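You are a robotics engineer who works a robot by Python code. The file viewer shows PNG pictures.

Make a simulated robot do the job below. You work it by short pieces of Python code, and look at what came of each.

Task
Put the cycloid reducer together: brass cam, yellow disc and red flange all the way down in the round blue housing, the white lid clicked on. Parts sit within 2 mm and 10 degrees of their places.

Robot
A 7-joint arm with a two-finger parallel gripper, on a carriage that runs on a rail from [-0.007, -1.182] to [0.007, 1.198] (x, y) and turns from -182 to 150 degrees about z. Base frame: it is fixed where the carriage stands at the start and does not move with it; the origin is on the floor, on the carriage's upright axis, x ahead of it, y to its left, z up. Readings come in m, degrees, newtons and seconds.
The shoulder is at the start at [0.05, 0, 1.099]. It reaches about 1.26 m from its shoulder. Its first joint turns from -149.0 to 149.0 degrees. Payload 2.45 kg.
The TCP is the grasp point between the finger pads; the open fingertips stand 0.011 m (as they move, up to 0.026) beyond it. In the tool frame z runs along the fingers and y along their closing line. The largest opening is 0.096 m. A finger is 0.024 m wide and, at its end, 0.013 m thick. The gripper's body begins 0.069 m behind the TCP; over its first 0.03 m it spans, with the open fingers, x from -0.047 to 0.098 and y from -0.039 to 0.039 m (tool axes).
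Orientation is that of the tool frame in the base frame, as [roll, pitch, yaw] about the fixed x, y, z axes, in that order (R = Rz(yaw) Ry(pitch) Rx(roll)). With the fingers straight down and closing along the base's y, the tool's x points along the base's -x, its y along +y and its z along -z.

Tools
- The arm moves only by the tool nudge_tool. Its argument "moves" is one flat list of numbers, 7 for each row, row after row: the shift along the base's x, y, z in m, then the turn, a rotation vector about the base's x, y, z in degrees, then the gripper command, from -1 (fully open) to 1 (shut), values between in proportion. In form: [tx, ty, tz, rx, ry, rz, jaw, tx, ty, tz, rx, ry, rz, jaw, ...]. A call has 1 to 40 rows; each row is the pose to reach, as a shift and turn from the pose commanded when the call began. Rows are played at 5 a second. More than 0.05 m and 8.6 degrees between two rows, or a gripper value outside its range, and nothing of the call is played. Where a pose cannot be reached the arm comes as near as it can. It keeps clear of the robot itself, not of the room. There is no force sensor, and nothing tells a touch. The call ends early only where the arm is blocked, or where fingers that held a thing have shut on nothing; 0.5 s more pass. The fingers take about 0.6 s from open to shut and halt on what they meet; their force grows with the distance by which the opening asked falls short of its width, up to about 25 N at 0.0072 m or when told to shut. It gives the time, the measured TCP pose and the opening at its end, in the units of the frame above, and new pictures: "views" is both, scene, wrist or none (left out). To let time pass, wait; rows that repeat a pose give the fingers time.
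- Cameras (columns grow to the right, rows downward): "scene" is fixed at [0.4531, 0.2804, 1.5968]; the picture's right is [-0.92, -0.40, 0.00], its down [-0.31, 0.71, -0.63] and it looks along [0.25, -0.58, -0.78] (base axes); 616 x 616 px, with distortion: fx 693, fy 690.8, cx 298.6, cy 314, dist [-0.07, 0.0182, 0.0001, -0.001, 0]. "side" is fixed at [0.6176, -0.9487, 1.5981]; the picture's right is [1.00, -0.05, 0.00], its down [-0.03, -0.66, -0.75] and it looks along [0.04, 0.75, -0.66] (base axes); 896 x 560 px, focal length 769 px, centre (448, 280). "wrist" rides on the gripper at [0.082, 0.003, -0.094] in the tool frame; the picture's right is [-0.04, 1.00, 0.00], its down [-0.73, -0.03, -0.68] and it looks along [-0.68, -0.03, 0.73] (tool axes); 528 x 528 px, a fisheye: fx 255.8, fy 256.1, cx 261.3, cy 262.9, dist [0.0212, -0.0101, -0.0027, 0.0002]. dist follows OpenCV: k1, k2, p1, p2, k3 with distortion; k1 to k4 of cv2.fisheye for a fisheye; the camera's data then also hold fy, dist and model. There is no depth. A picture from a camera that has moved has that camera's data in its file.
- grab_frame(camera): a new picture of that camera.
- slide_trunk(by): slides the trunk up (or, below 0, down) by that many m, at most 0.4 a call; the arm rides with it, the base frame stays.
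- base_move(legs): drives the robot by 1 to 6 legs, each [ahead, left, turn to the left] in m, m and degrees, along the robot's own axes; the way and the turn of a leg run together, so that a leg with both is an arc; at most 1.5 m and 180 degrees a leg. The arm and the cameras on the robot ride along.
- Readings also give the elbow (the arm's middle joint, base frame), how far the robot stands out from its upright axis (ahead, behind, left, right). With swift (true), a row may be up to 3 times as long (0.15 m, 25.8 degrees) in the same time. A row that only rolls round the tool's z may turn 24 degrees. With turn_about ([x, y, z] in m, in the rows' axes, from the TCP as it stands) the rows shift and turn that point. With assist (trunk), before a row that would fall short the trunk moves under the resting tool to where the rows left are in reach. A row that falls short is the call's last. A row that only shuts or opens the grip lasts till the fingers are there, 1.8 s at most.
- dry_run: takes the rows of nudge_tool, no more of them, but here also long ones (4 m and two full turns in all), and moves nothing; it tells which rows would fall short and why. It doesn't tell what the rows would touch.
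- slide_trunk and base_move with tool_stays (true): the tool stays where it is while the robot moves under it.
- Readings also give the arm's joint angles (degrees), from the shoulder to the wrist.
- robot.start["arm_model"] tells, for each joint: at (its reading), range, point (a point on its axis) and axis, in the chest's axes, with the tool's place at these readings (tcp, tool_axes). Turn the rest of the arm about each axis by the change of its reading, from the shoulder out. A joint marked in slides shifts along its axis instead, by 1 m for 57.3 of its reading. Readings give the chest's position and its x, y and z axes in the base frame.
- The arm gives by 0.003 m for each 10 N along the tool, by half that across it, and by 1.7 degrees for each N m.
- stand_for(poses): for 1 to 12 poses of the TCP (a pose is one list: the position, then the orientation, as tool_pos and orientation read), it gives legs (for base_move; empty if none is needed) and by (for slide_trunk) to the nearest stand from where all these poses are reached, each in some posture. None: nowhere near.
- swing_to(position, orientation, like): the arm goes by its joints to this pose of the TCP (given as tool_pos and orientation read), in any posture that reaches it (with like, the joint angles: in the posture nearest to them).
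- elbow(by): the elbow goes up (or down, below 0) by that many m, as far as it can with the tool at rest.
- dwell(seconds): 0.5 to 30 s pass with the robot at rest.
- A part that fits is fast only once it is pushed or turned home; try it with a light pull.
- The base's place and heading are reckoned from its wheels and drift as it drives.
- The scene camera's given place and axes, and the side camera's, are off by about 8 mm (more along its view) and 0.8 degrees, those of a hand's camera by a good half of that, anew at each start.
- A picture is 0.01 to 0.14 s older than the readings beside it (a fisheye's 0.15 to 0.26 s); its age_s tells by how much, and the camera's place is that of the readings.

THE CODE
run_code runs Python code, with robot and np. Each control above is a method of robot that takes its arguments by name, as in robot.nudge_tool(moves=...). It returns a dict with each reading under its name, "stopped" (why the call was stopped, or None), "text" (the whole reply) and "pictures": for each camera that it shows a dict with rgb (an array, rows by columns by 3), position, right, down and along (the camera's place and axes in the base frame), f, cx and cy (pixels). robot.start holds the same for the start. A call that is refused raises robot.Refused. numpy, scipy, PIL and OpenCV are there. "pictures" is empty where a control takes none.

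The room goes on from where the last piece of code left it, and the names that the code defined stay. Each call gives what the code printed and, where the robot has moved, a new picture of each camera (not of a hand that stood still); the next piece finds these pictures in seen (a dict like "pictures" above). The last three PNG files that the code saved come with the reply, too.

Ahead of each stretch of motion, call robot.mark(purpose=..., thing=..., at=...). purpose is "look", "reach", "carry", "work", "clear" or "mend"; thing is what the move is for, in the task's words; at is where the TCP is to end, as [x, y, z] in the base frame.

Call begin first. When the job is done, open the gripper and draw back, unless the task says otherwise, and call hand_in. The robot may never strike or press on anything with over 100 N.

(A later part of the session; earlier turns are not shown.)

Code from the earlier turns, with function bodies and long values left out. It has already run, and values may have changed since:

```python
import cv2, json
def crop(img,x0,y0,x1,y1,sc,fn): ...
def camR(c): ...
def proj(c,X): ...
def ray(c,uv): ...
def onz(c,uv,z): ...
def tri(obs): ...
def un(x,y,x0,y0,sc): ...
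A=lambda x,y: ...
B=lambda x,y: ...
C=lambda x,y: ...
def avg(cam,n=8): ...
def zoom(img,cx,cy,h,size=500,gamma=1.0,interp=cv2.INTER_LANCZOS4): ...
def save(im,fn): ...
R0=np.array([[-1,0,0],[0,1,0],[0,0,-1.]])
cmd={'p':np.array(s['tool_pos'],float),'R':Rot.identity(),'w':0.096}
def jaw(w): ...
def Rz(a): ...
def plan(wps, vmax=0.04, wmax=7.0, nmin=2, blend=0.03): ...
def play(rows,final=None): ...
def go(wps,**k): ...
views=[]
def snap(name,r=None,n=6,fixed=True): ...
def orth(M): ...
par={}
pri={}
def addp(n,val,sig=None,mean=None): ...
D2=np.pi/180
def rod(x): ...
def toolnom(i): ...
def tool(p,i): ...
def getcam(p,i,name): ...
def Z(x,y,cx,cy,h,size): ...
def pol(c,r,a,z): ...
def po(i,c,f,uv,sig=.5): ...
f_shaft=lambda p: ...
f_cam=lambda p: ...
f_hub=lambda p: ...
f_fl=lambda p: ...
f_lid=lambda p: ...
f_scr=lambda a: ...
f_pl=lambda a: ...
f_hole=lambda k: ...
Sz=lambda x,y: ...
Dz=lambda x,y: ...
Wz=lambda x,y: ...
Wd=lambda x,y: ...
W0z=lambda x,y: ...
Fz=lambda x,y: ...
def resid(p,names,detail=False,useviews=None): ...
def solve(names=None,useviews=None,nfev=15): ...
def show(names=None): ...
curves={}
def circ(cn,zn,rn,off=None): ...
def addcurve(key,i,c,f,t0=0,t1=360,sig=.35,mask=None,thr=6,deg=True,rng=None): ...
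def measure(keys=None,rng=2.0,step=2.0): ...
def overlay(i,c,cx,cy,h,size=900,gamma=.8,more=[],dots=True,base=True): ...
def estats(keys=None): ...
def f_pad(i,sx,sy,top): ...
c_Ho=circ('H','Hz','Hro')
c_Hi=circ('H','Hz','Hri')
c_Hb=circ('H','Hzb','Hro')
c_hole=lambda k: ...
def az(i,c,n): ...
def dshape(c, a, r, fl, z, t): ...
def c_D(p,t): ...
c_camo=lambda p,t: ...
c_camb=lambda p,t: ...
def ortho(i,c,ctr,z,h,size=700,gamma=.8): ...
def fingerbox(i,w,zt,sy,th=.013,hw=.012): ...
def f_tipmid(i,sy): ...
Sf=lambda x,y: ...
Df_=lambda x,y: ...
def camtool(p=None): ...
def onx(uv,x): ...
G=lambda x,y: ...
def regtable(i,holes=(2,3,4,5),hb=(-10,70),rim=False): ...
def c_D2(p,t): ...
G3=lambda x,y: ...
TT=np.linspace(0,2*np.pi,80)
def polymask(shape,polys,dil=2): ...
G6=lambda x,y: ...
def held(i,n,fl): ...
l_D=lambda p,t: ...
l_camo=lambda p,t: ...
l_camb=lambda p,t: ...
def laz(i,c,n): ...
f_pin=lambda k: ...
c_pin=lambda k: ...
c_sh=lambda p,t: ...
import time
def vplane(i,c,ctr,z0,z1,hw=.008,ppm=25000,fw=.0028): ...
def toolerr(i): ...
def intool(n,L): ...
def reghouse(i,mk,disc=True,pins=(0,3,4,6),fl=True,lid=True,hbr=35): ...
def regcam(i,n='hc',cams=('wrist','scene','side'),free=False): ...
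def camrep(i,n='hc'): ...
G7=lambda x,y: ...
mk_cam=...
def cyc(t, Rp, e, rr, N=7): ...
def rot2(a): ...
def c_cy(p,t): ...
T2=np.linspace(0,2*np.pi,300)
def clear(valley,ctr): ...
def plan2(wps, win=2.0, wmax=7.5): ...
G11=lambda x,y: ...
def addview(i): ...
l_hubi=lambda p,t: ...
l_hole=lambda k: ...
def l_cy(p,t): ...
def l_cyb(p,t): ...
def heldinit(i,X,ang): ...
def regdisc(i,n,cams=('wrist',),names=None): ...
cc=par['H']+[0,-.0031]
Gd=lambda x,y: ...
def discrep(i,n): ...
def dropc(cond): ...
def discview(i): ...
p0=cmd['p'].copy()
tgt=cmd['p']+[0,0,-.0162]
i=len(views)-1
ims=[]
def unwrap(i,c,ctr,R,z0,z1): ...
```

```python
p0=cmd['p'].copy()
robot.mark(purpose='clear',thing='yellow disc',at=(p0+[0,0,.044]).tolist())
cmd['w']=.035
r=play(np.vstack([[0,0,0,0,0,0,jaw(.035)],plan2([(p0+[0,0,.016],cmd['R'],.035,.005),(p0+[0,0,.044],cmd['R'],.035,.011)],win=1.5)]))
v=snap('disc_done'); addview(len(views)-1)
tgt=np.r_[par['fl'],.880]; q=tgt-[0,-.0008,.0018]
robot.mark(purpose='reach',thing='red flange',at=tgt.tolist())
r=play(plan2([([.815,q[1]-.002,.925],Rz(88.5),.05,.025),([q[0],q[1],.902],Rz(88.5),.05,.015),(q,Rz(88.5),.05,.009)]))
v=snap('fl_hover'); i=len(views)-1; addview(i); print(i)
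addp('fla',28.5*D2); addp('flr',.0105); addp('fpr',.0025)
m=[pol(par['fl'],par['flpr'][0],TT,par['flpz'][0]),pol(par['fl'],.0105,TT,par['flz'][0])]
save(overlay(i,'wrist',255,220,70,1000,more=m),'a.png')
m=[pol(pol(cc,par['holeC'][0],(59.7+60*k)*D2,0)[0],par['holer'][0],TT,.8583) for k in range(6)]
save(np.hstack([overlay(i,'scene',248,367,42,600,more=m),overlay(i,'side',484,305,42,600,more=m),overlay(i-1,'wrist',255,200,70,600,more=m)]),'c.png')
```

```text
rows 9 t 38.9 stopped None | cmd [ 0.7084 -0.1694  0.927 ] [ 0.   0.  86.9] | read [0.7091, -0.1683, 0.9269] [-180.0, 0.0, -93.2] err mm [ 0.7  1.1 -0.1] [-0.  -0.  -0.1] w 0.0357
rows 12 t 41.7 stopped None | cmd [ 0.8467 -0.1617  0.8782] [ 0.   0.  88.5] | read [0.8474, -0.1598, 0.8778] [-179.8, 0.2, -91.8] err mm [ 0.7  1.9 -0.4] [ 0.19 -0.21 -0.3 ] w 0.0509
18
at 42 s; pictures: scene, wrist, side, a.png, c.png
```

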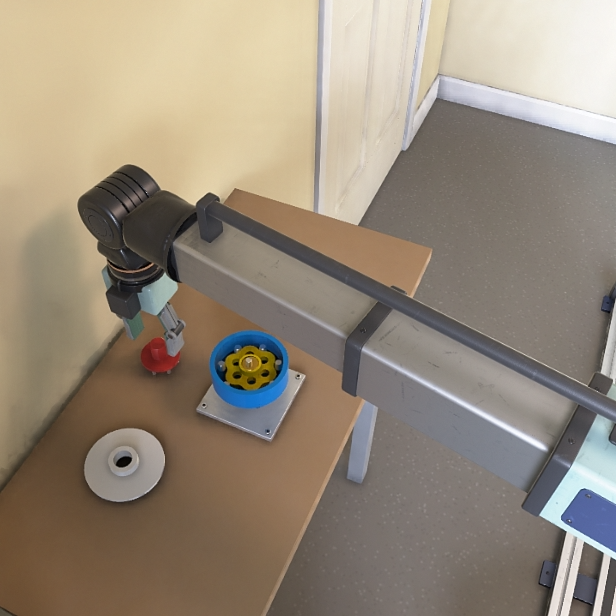

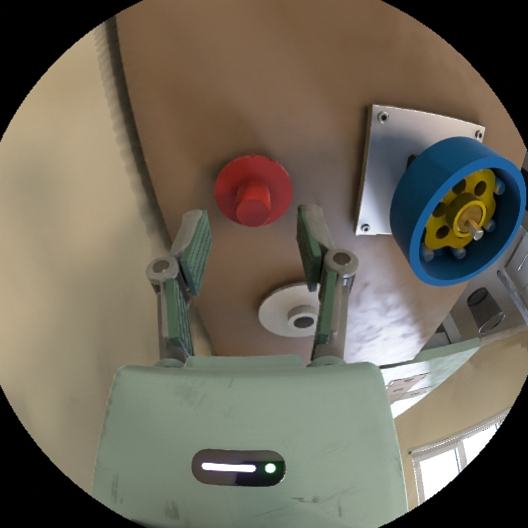

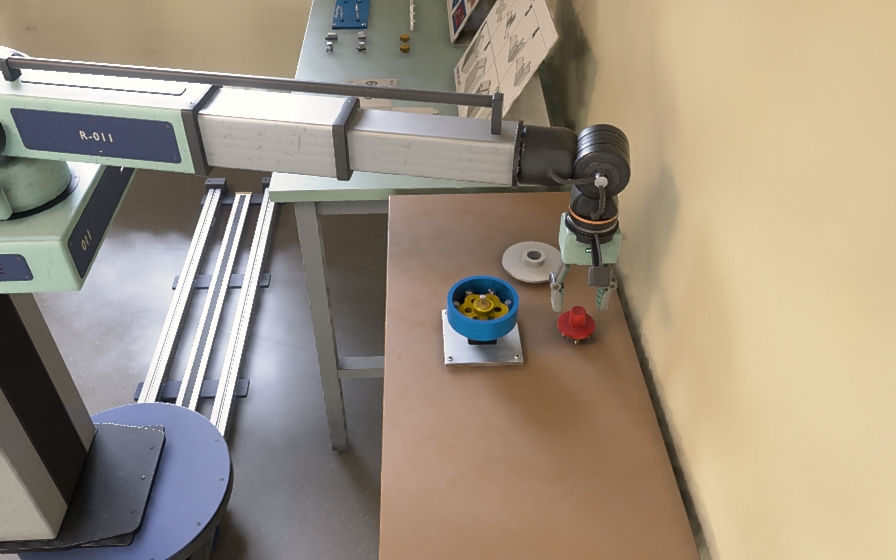

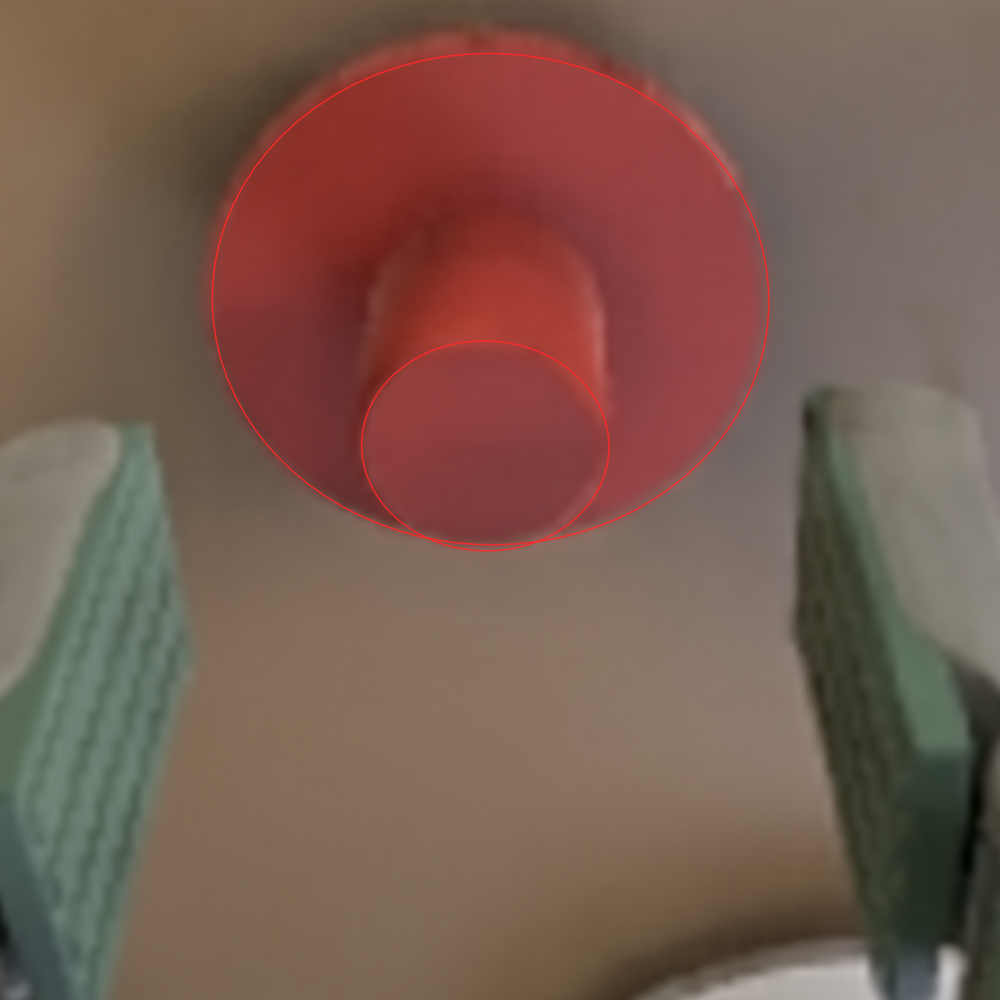

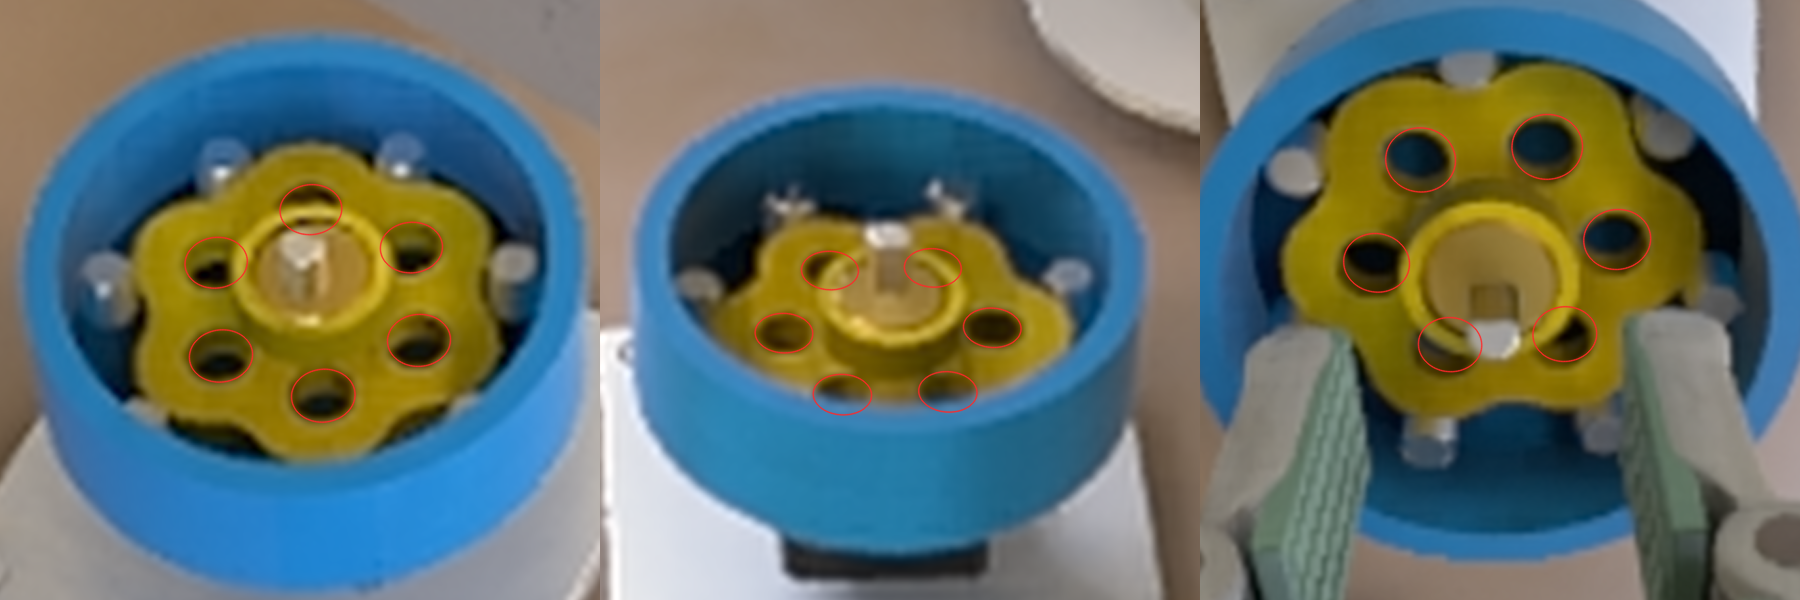

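```python
addp('flbz',.815); addp('d2',cc); addp('d2a',59.7*D2); addp('d2z',.8583)
f_h2=lambda k:(lambda p:pol(p['d2'],p['holeC'][0],p['d2a'][0]+k*60*D2,0)[0])
c_h2=lambda k:circ(f_h2(k),'d2z','holer')
mk17=polymask((528,528),[[(196,207),(222,205),(226,240),(216,295),(205,360),(160,360),(161,258),(186,248)],[(284,203),(310,202),(317,245),(341,252),(345,360),(300,360),(289,290),(283,240)]])
reghouse(17,mk17,disc=False,pins=())
for k in(2,3,4,5): addcurve('h2_%d'%k,17,'wrist',c_h2(k))
for k in(0,1,2,3,5): addcurve('h2_%d'%k,18,'scene',c_h2(k),sig=.45)
for k in(2,5): addcurve('h2_%d'%k,18,'side',c_h2(k),sig=.45)
i=18; a=az(i,'wrist','H'); addcurve('Hi',i,'wrist',c_Hi); addcurve('Ho',i,'wrist',c_Ho,a+85,a+275); addcurve('Hb',i,'wrist',c_Hb,a-60,a+60)
a=az(i,'wrist','fl'); c_flp=circ('fl','flpz','flpr'); c_flb=circ('fl','flbz','flpr'); c_flt=circ('fl','flz','flr')
addcurve('flp1',i,'wrist',c_flp,a+80,a+158); addcurve('flp2',i,'wrist',c_flp,a+202,a+280); addcurve('flb',i,'wrist',c_flb,a-60,a+60)
ks=[k for k in curves if k[1] in(17,18)]
for i_,c in[(5,'wrist'),(11,'wrist'),(9,'wrist'),(16,'wrist'),(0,'side'),(0,'scene')]:
    a=az(i_,c,'fl'); addcurve('flb',i_,c,c_flb,a-60,a+60); addcurve('flt',i_,c,c_flt,a+120,a+240); ks+=[('flb',i_,c),('flt',i_,c)]
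for rg in(2.5,1.25): measure(ks,rng=rg); solve(['v17','v18','d2','d2a','d2z','flbz','flz'],useviews=[0,5,9,11,16,17,18])
for i_ in range(len(views)): pri['v%d'%i_]=(np.zeros(6),np.array([.0012]*3+[.17*D2]*3))
pri['flr']=(np.array([.0103]),np.array([.0003]))
t0=time.time(); print(solve(nfev=5),time.time()-t0)
show(['he','H','Hz','shz','Hro','Hri','fl','flz','flpz','flbz','flpr','flr','tz','d2','d2z','holeC','holer','discz','hubz','lid','lidz','lidhz','lidr']); print(par['d2a']/D2,par['pina']/D2+5*360/7,(par['d2']-par['H'])*1e3,toolerr(18)); estats(ks)
t,Rt=tool(par,18); print('flange top in tool',Rt.T@(f_fl(par)-t)*1e3, (f_fl(par)-t)*1e3)
save(overlay(18,'wrist',368,215,160,1280),'a.png')
```

```text
(np.float64(2332.117931528496), 6966) 14.752651691436768
he [  0.44   4.39  -4.95 -11.74   1.99   5.07] +- [0.29 0.19 0.54 0.78 0.82 1.74]
H [ 708.25 -167.08] +- [0.33 0.41]
Hz [876.17] +- [0.6]
shz [880.39] +- [0.65]
Hro [49.88] +- [0.1]
Hri [43.39] +- [0.08]
fl [ 846.72 -162.57] +- [0.44 0.52]
flz [843.78] +- [0.63]
flpz [818.71] +- [0.64]
flbz [813.66] +- [0.63]
flpr [26.97] +- [0.07]
flr [10.09] +- [0.17]
tz [796.89] +- [0.65]
d2 [ 708.73 -170.16] +- [0.33 0.41]
d2z [858.17] +- [0.61]
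holeC [20.54] +- [0.04]
holer [5.71] +- [0.02]
discz [805.94] +- [0.62]
hubz [815.94] +- [0.62]
lid [805.97  -4.61] +- [0.55 0.7 ]
lidz [807.67] +- [0.65]
lidhz [818.59] +- [0.98]
lidr [50.21] +- [0.12]
[59.57789017] [269.70771506] [ 0.48051166 -3.08072686] (array([-0.00040937,  0.00003549,  0.000341  ]), array([ 0.28090798, -0.19686459, -0.16768499]))
('Hi', 17, 'wrist') 56 mean -0.03 sd 0.24
('Ho', 17, 'wrist') 57 mean 0.03 sd 0.18
('Hb', 17, 'wrist') 43 mean -0.02 sd 0.09
('flp1', 17, 'wrist') 8 mean 0.04 sd 0.20
('flp2', 17, 'wrist') 8 mean -0.12 sd 0.23
('lid', 17, 'wrist') 13 mean 0.05 sd 0.11
('h2_2', 17, 'wrist') 22 mean 0.05 sd 0.33
('h2_3', 17, 'wrist') 21 mean -0.15 sd 0.19
('h2_4', 17, 'wrist') 23 mean -0.03 sd 0.36
('h2_5', 17, 'wrist') 23 mean -0.08 sd 0.30
('h2_0', 18, 'scene') 12 mean -0.08 sd 0.06
('h2_1', 18, 'scene') 12 mean 0.01 sd 0.18
('h2_2', 18, 'scene') 11 mean -0.10 sd 0.18
('h2_3', 18, 'scene') 10 mean -0.09 sd 0.22
('h2_5', 18, 'scene') 10 mean -0.20 sd 0.39
('h2_2', 18, 'side') 10 mean -0.26 sd 0.19
('h2_5', 18, 'side') 9 mean -0.26 sd 0.08
('Hi', 18, 'wrist') 90 mean 0.02 sd 0.21
('Ho', 18, 'wrist') 75 mean -0.00 sd 0.13
('Hb', 18, 'wrist') 68 mean -0.02 sd 0.16
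('flp1', 18, 'wrist') 23 mean 0.06 sd 0.14
('flp2', 18, 'wrist') 23 mean 0.05 sd 0.09
('flb', 18, 'wrist') 38 mean 0.00 sd 0.30
('flb', 5, 'wrist') 18 mean -0.00 sd 0.18
('flt', 5, 'wrist') 7 mean 0.04 sd 0.08
('flb', 11, 'wrist') 23 mean -0.05 sd 0.18
('flt', 11, 'wrist') 7 mean -0.07 sd 0.12
('flb', 9, 'wrist') 30 mean 0.04 sd 0.30
('flt', 9, 'wrist') 12 mean 0.07 sd 0.11
('flb', 16, 'wrist') 29 mean 0.00 sd 0.20
('flt', 16, 'wrist') 11 mean 0.00 sd 0.13
('flb', 0, 'side') 17 mean 0.06 sd 0.26
('flt', 0, 'side') 7 mean -0.08 sd 0.12
('flb', 0, 'scene') 19 mean 0.02 sd 0.39
('flt', 0, 'scene') 7 mean -0.14 sd 0.15
flange top in tool [ 1.08046824 -0.36632977 34.75982307] [  0.4544185   -0.92041808 -34.76338941]
at 42 s; pictures: a.png
```

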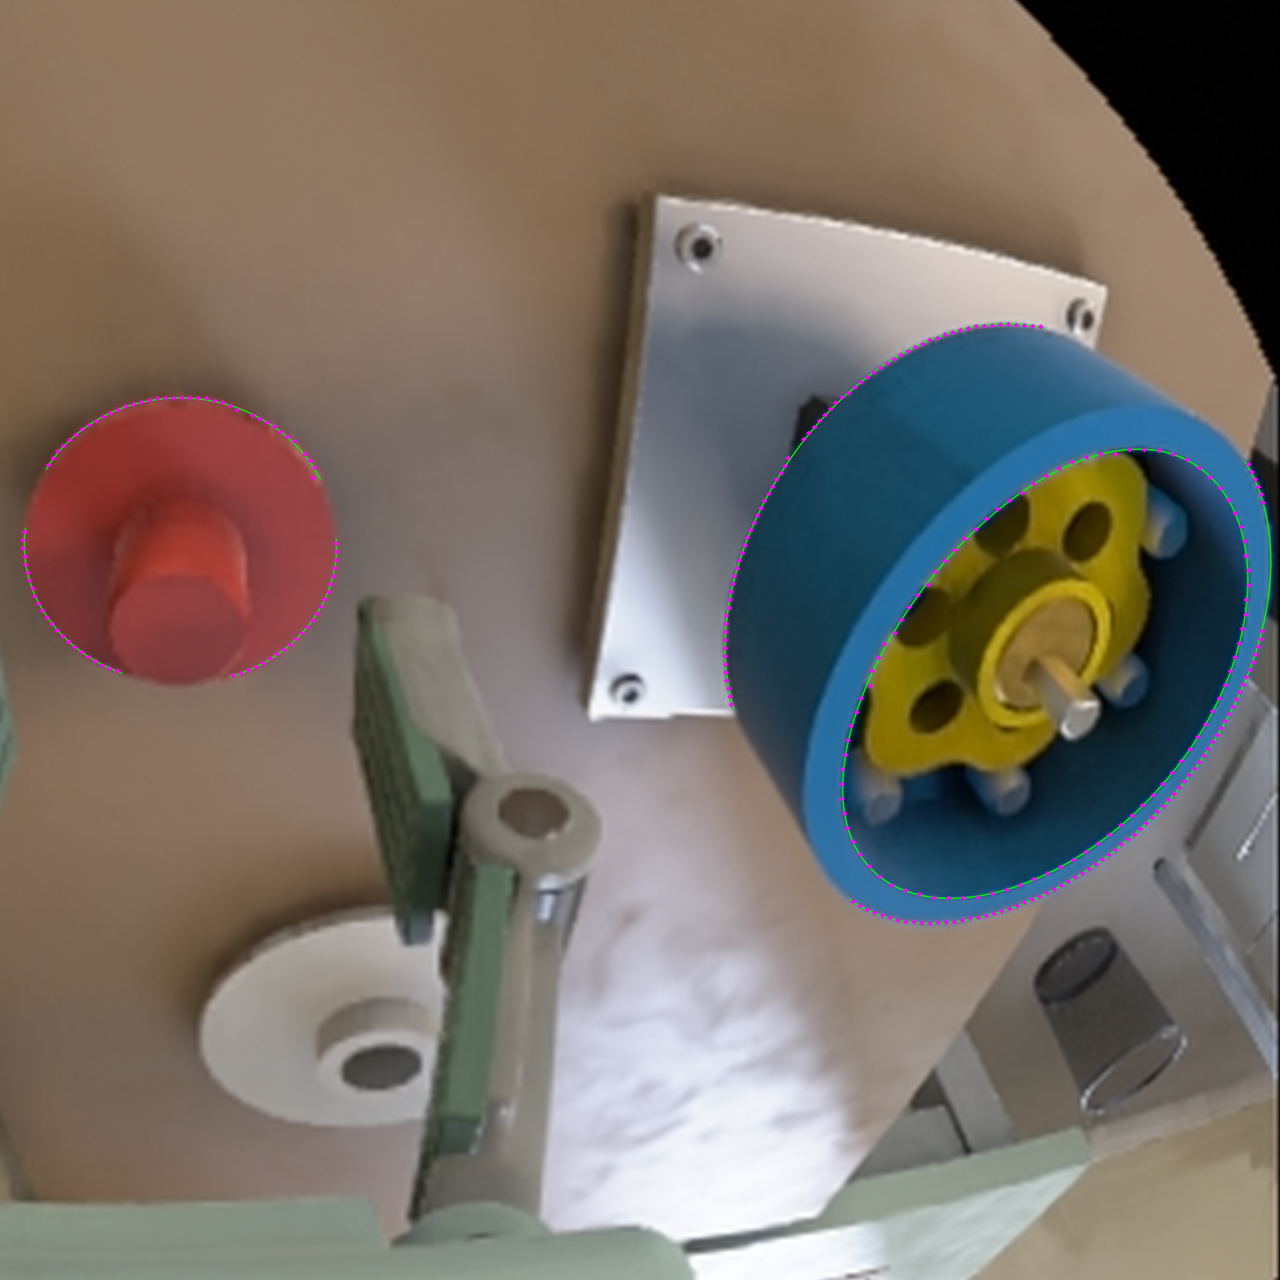

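```python
tgt=np.r_[par['fl'],.851]; q=tgt-toolerr(18)[0]-[0,0,.0007]
robot.mark(purpose='reach',thing='red flange',at=tgt.tolist())
r=play(plan2([(q,Rz(88.5),.042,.006)],win=1.5)); v=snap('fl_pre'); i=len(views)-1; addview(i)
def regflt(i,fl=True):
    a=az(i,'wrist','H'); addcurve('Hi',i,'wrist',c_Hi); addcurve('Ho',i,'wrist',c_Ho,a+85,a+275); addcurve('Hb',i,'wrist',c_Hb,a-60,a+60)
    if fl:
        a=az(i,'wrist','fl'); addcurve('flp1',i,'wrist',c_flp,a+120,a+155); addcurve('flp2',i,'wrist',c_flp,a+205,a+240); addcurve('flb',i,'wrist',c_flb,a-60,a+60)
    ks=[k for k in curves if k[1]==i]
    for rg in(3,1.25): measure(ks,rng=rg); solve(['v%d'%i],useviews=[i])
regflt(i); t,Rt=tool(par,i); print(toolerr(i),'flange top in tool',Rt.T@(f_fl(par)-t)*1e3, (f_fl(par)-t)*1e3)
save(overlay(i,'wrist',255,230,70,1000),'a.png')
```

```text
rows 7 t 43.7 stopped None | cmd [ 0.8471 -0.1626  0.85  ] [ 0.   0.  88.5] | read [0.8475, -0.1618, 0.8488] [-179.8, 0.2, -91.8] err mm [ 0.4  0.8 -1.2] [ 0.19 -0.21 -0.3 ] w 0.0408
(array([-0.00107909,  0.00004229, -0.00162602]), array([ 0.13488121, -0.1686872 , -0.09748606])) flange top in tool [-0.00078493 -0.6565277   4.55728679] [ 0.66971804 -0.00680318 -4.55536207]
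at 44 s; pictures: scene, wrist, side, a.png
```

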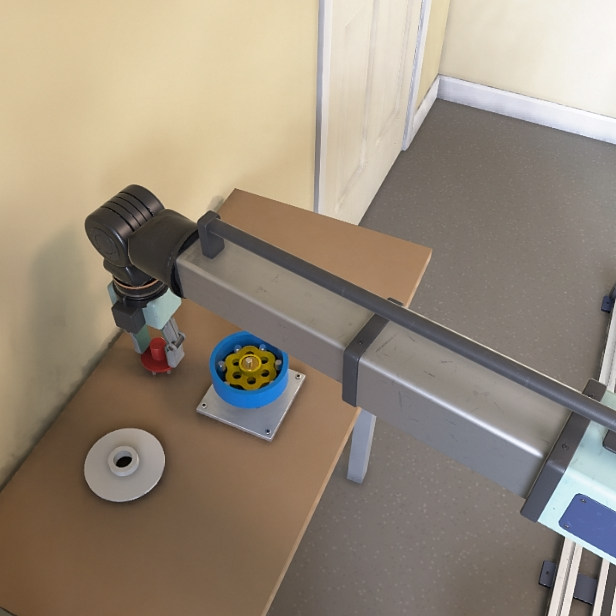

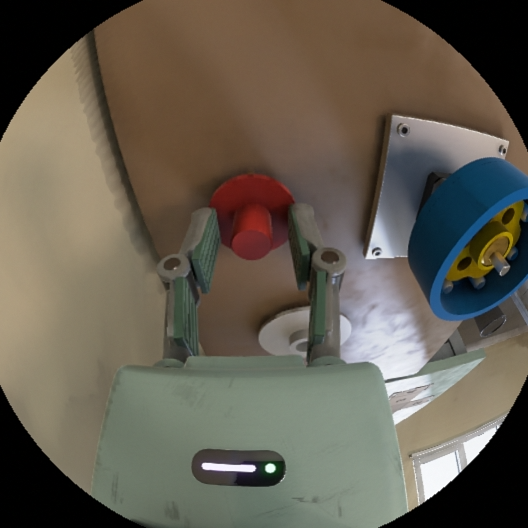

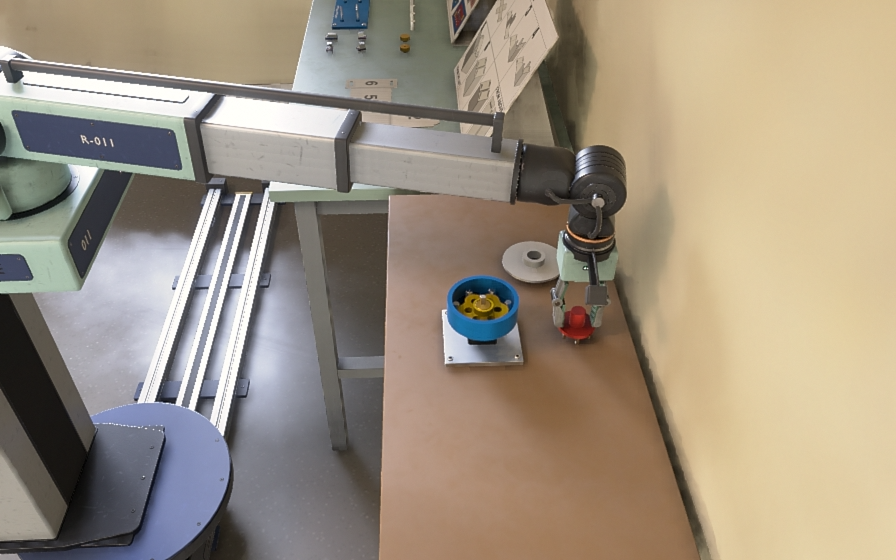

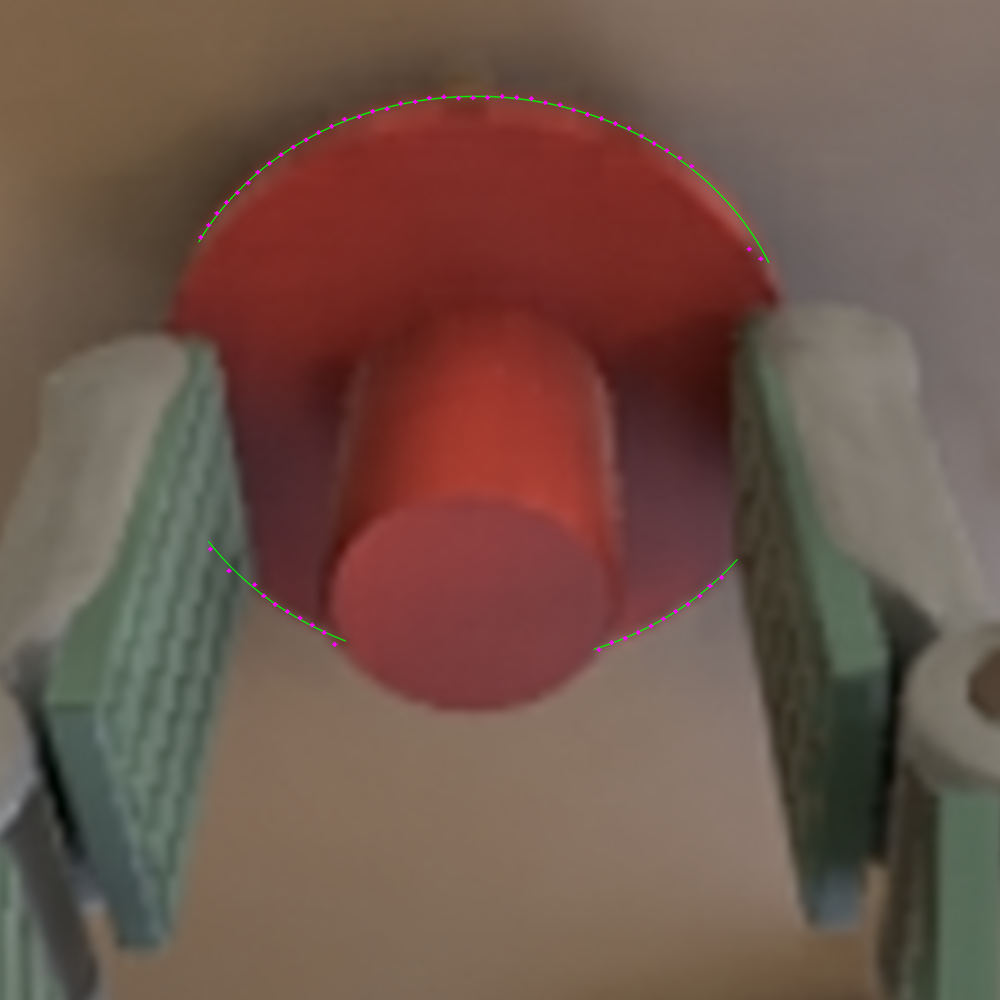

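```python
r=play([[.0005,0,0,0,0,0,jaw(.026)],[.0005,0,0,0,0,0,1]])
v=snap('fl_grip'); i=len(views)-1; addview(i); regflt(i,False)
l_flp=lambda p,t:pol([0,0],p['flpr'][0],t,p['flpz'][0]-p['flz'][0]); l_flb=lambda p,t:pol([0,0],p['flpr'][0],t,p['flbz'][0]-p['flz'][0]); l_flt=lambda p,t:pol([0,0],p['flr'][0],t,0)
addcurve('flt',19,'wrist',c_flt,thr=4); measure([('flt',19,'wrist')],rng=1.5); solve(['flr','flz','v19']); show(['flr','flz'])
h0=heldinit(i,f_fl(par),268.5); h0[1]=-.0001; addp('hf',h0,[.001,.001,.0003,.5*D2,.5*D2,.01*D2]); print(h0*1e3)
def regfl(i,n):
    a=laz(i,'wrist',n); addcurve('flb',i,'wrist',held(i,n,l_flb),a-55,a+55); addcurve('flt',i,'wrist',held(i,n,l_flt),thr=4)
    ks=[('flb',i,'wrist'),('flt',i,'wrist')]
    for rg in(2,1.25): measure(ks,rng=rg); solve([n],useviews=[i])
    estats(ks)
regfl(i,'hf'); show(['hf'])
save(overlay(i,'wrist',255,230,70,1000),'a.png')
t,Rt=tool(par,i); c2=t+Rt@intool('hf',[0,0,-.04])
save(np.vstack([unwrap(19,'side',par['fl'],.0206,.793,.817),unwrap(20,'side',c2,.0206,.793,.817),unwrap(19,'scene',par['fl'],.0206,.793,.817),unwrap(20,'scene',c2,.0206,.793,.817),unwrap(19,'wrist',par['fl'],.0206,.785,.809),unwrap(20,'wrist',c2,.0206,.785,.809)]),'b.png')
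```

```text
rows 2 t 44.9 stopped None | cmd [ 0.8476 -0.1626  0.85  ] [ 0.   0.  88.5] | read [0.8477, -0.1607, 0.85] [-179.8, 0.2, -91.8] err mm [0.1 1.9 0. ] [ 0.19 -0.21 -0.3 ] w 0.022
flr [10.09] +- [0.03]
flz [843.81] +- [0.05]
[ 0.28321699 -0.1         5.89952412 -4.07770062  2.44363891 -2.27675906]
('flb', 20, 'wrist') 42 mean -0.01 sd 0.20
('flt', 20, 'wrist') 47 mean 0.15 sd 0.36
hf [ 0.54 -0.24  5.41 -4.76  1.41 -2.28] +- [0.12 0.05 0.16 3.31 3.11 0.17]
at 45 s; pictures: scene, wrist, side, a.png, b.png
```

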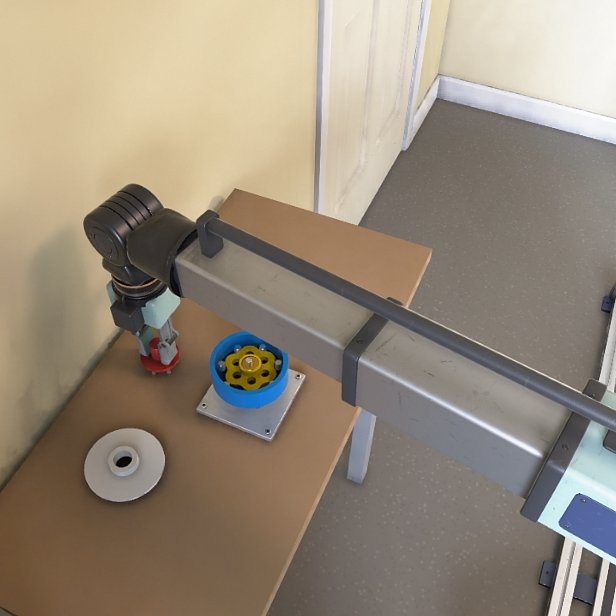

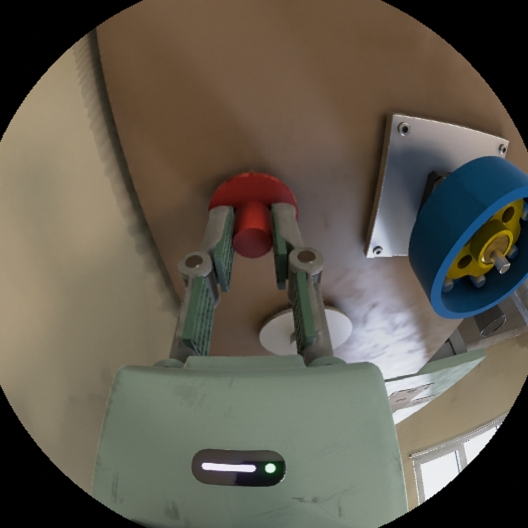

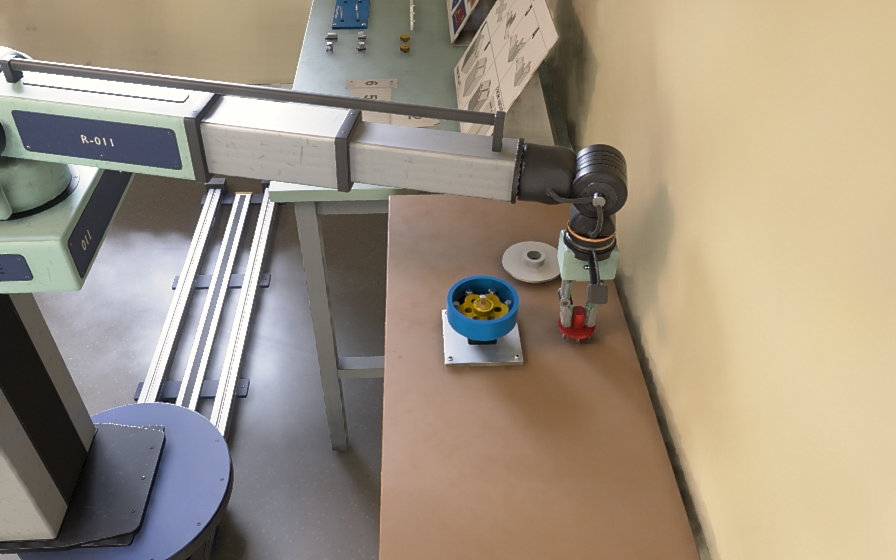

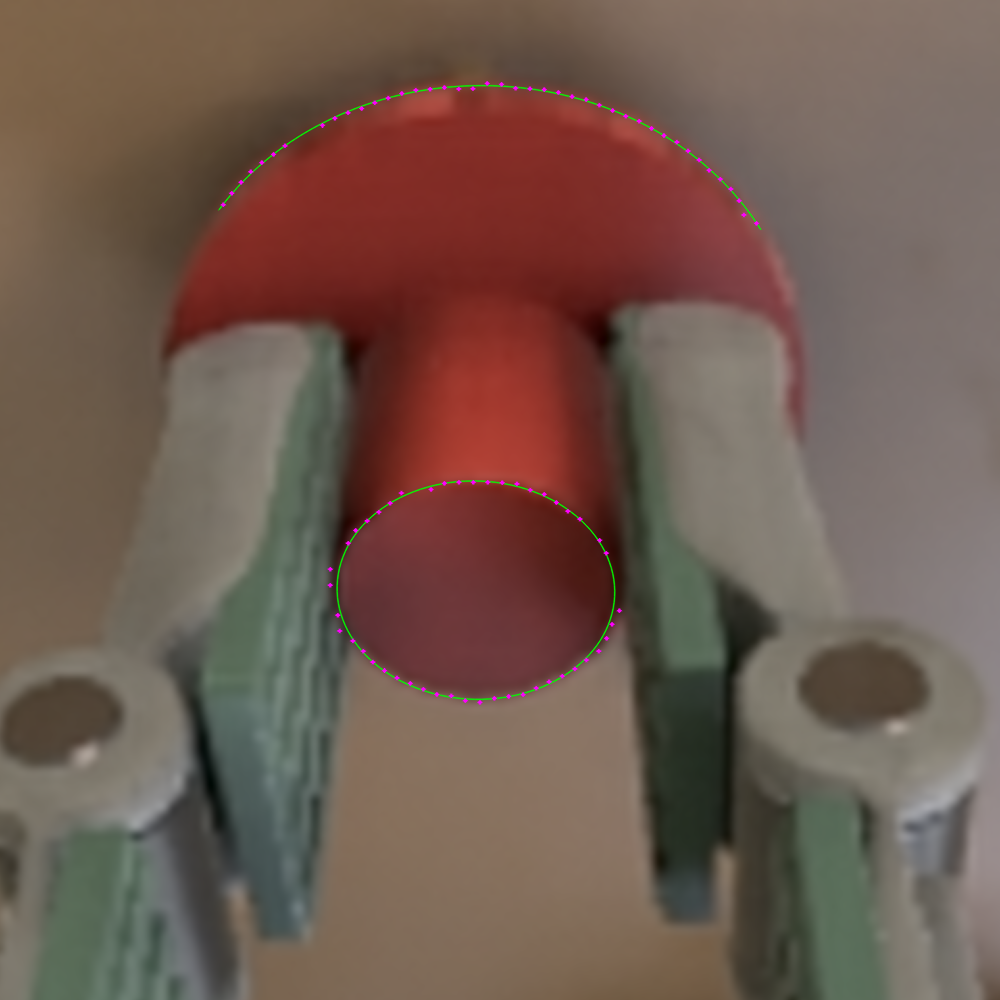

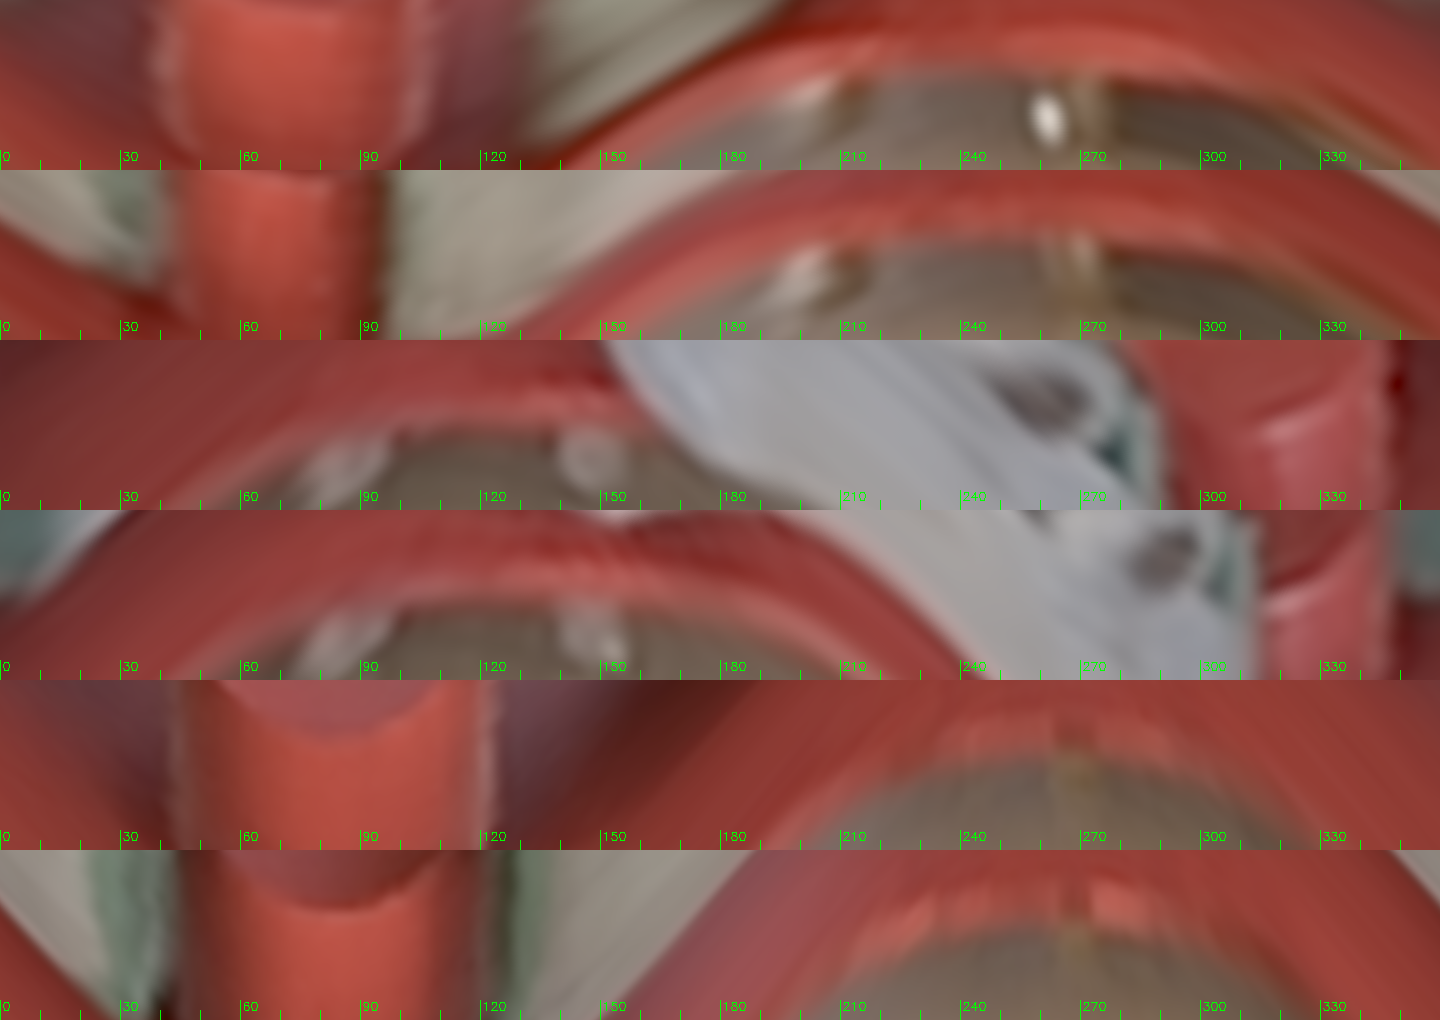

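```python
p0=cmd['p'].copy(); yaw=119.3
fb=intool('hf',[0,0,-.035]); tgt=np.r_[par['H']-(Rz(yaw).as_matrix()@R0@fb)[:2],.927]; q=tgt-[-.0002,-.0009,.002]
wps=[(p0+[0,0,.012],Rz(88.5),0,.010),([p0[0]-.012,p0[1],.935],Rz(100),0,.022),([.805,-.164,.958],Rz(108),0,.025),([q[0]+.014,q[1],.958],Rz(yaw),0,.025),([q[0],q[1],.948],Rz(yaw),0,.012),(q,Rz(yaw),0,.006)]
robot.mark(purpose='carry',thing='red flange',at=tgt.tolist())
r=play(plan2(wps)); v=snap('fl_over'); i=len(views)-1; addview(i)
mk_fl=mk_cam|polymask((528,528),[proj(getcam(par,20,'wrist'),held(20,'hf',f)(par,T2)) for f in(l_flp,l_flb,l_flt)],dil=3)
def flview(i):
    reghouse(i,mk_fl,disc=False,pins=(),fl=False); n='hf%d'%i
    for k in(4,5,6,0): addcurve('pin%d'%k,i,'wrist',c_pin(k),yaw-70,yaw+70,sig=.4,thr=10,mask=mk_fl)
    ks=[k for k in curves if k[1]==i]; measure(ks,rng=1.25); solve(['v%d'%i],useviews=[i])
    addp(n,par['hf'],[.001,.001,.001,1*D2,1*D2,.01*D2]); regfl(i,n); show(['hf',n]); print(toolerr(i))
    t,Rt=tool(par,i)
    for nm,z in(('top',0),('plate bottom',-.030),('pin ends',-.047)): print(nm,((t+Rt@intool(n,[0,0,z])-np.r_[par['H'],0])*1e3).round(2))
    d=Rt@rod(par[n][3:])@[1,0,0]; print('pin dir',np.degrees(np.arctan2(d[1],d[0]))%360+.2)
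    save(overlay(i,'wrist',255,220,100,1100),'a.png')
    m=[held(i,n,l_flb)(par,TT)]+[held(i,n,lambda p,t:pol(pol([0,0],.0205,k*60*D2,0)[0],.0025,t,-.047))(par,TT) for k in range(6)]
    save(np.hstack([overlay(i,'scene',248,362,36,800,more=m),overlay(i,'side',484,300,36,800,more=m)]),'c.png')
flview(i)
```

```text
rows 17 t 48.7 stopped None | cmd [ 0.7081 -0.1657  0.925 ] [  0.    0.  119.3] | read [0.709, -0.1633, 0.9257] [179.8, -0.1, -60.6] err mm [0.9 2.4 0.7] [-0.19  0.13  0.1 ] w 0.022
('flb', 21, 'wrist') 35 mean 0.04 sd 0.41
('flt', 21, 'wrist') 51 mean 0.04 sd 0.35
hf [ 0.54 -0.24  5.41 -4.76  1.41 -2.28] +- [0.12 0.05 0.16 3.31 3.11 0.17]
hf21 [ 1.08 -0.1   4.66  2.69 -9.8  -2.28] +- [0.14 0.04 0.2  4.19 3.41 0.17]
(array([ 0.00061952, -0.00053796,  0.00199884]), array([-0.02381946,  0.22261333,  0.04163723]))
top [  1.07  -0.06 922.34]
plate bottom [  0.88   0.23 892.34]
pin ends [  0.77   0.39 875.34]
pin dir 299.67067380918417
at 49 s; pictures: scene, wrist, side, a.png, c.png
```

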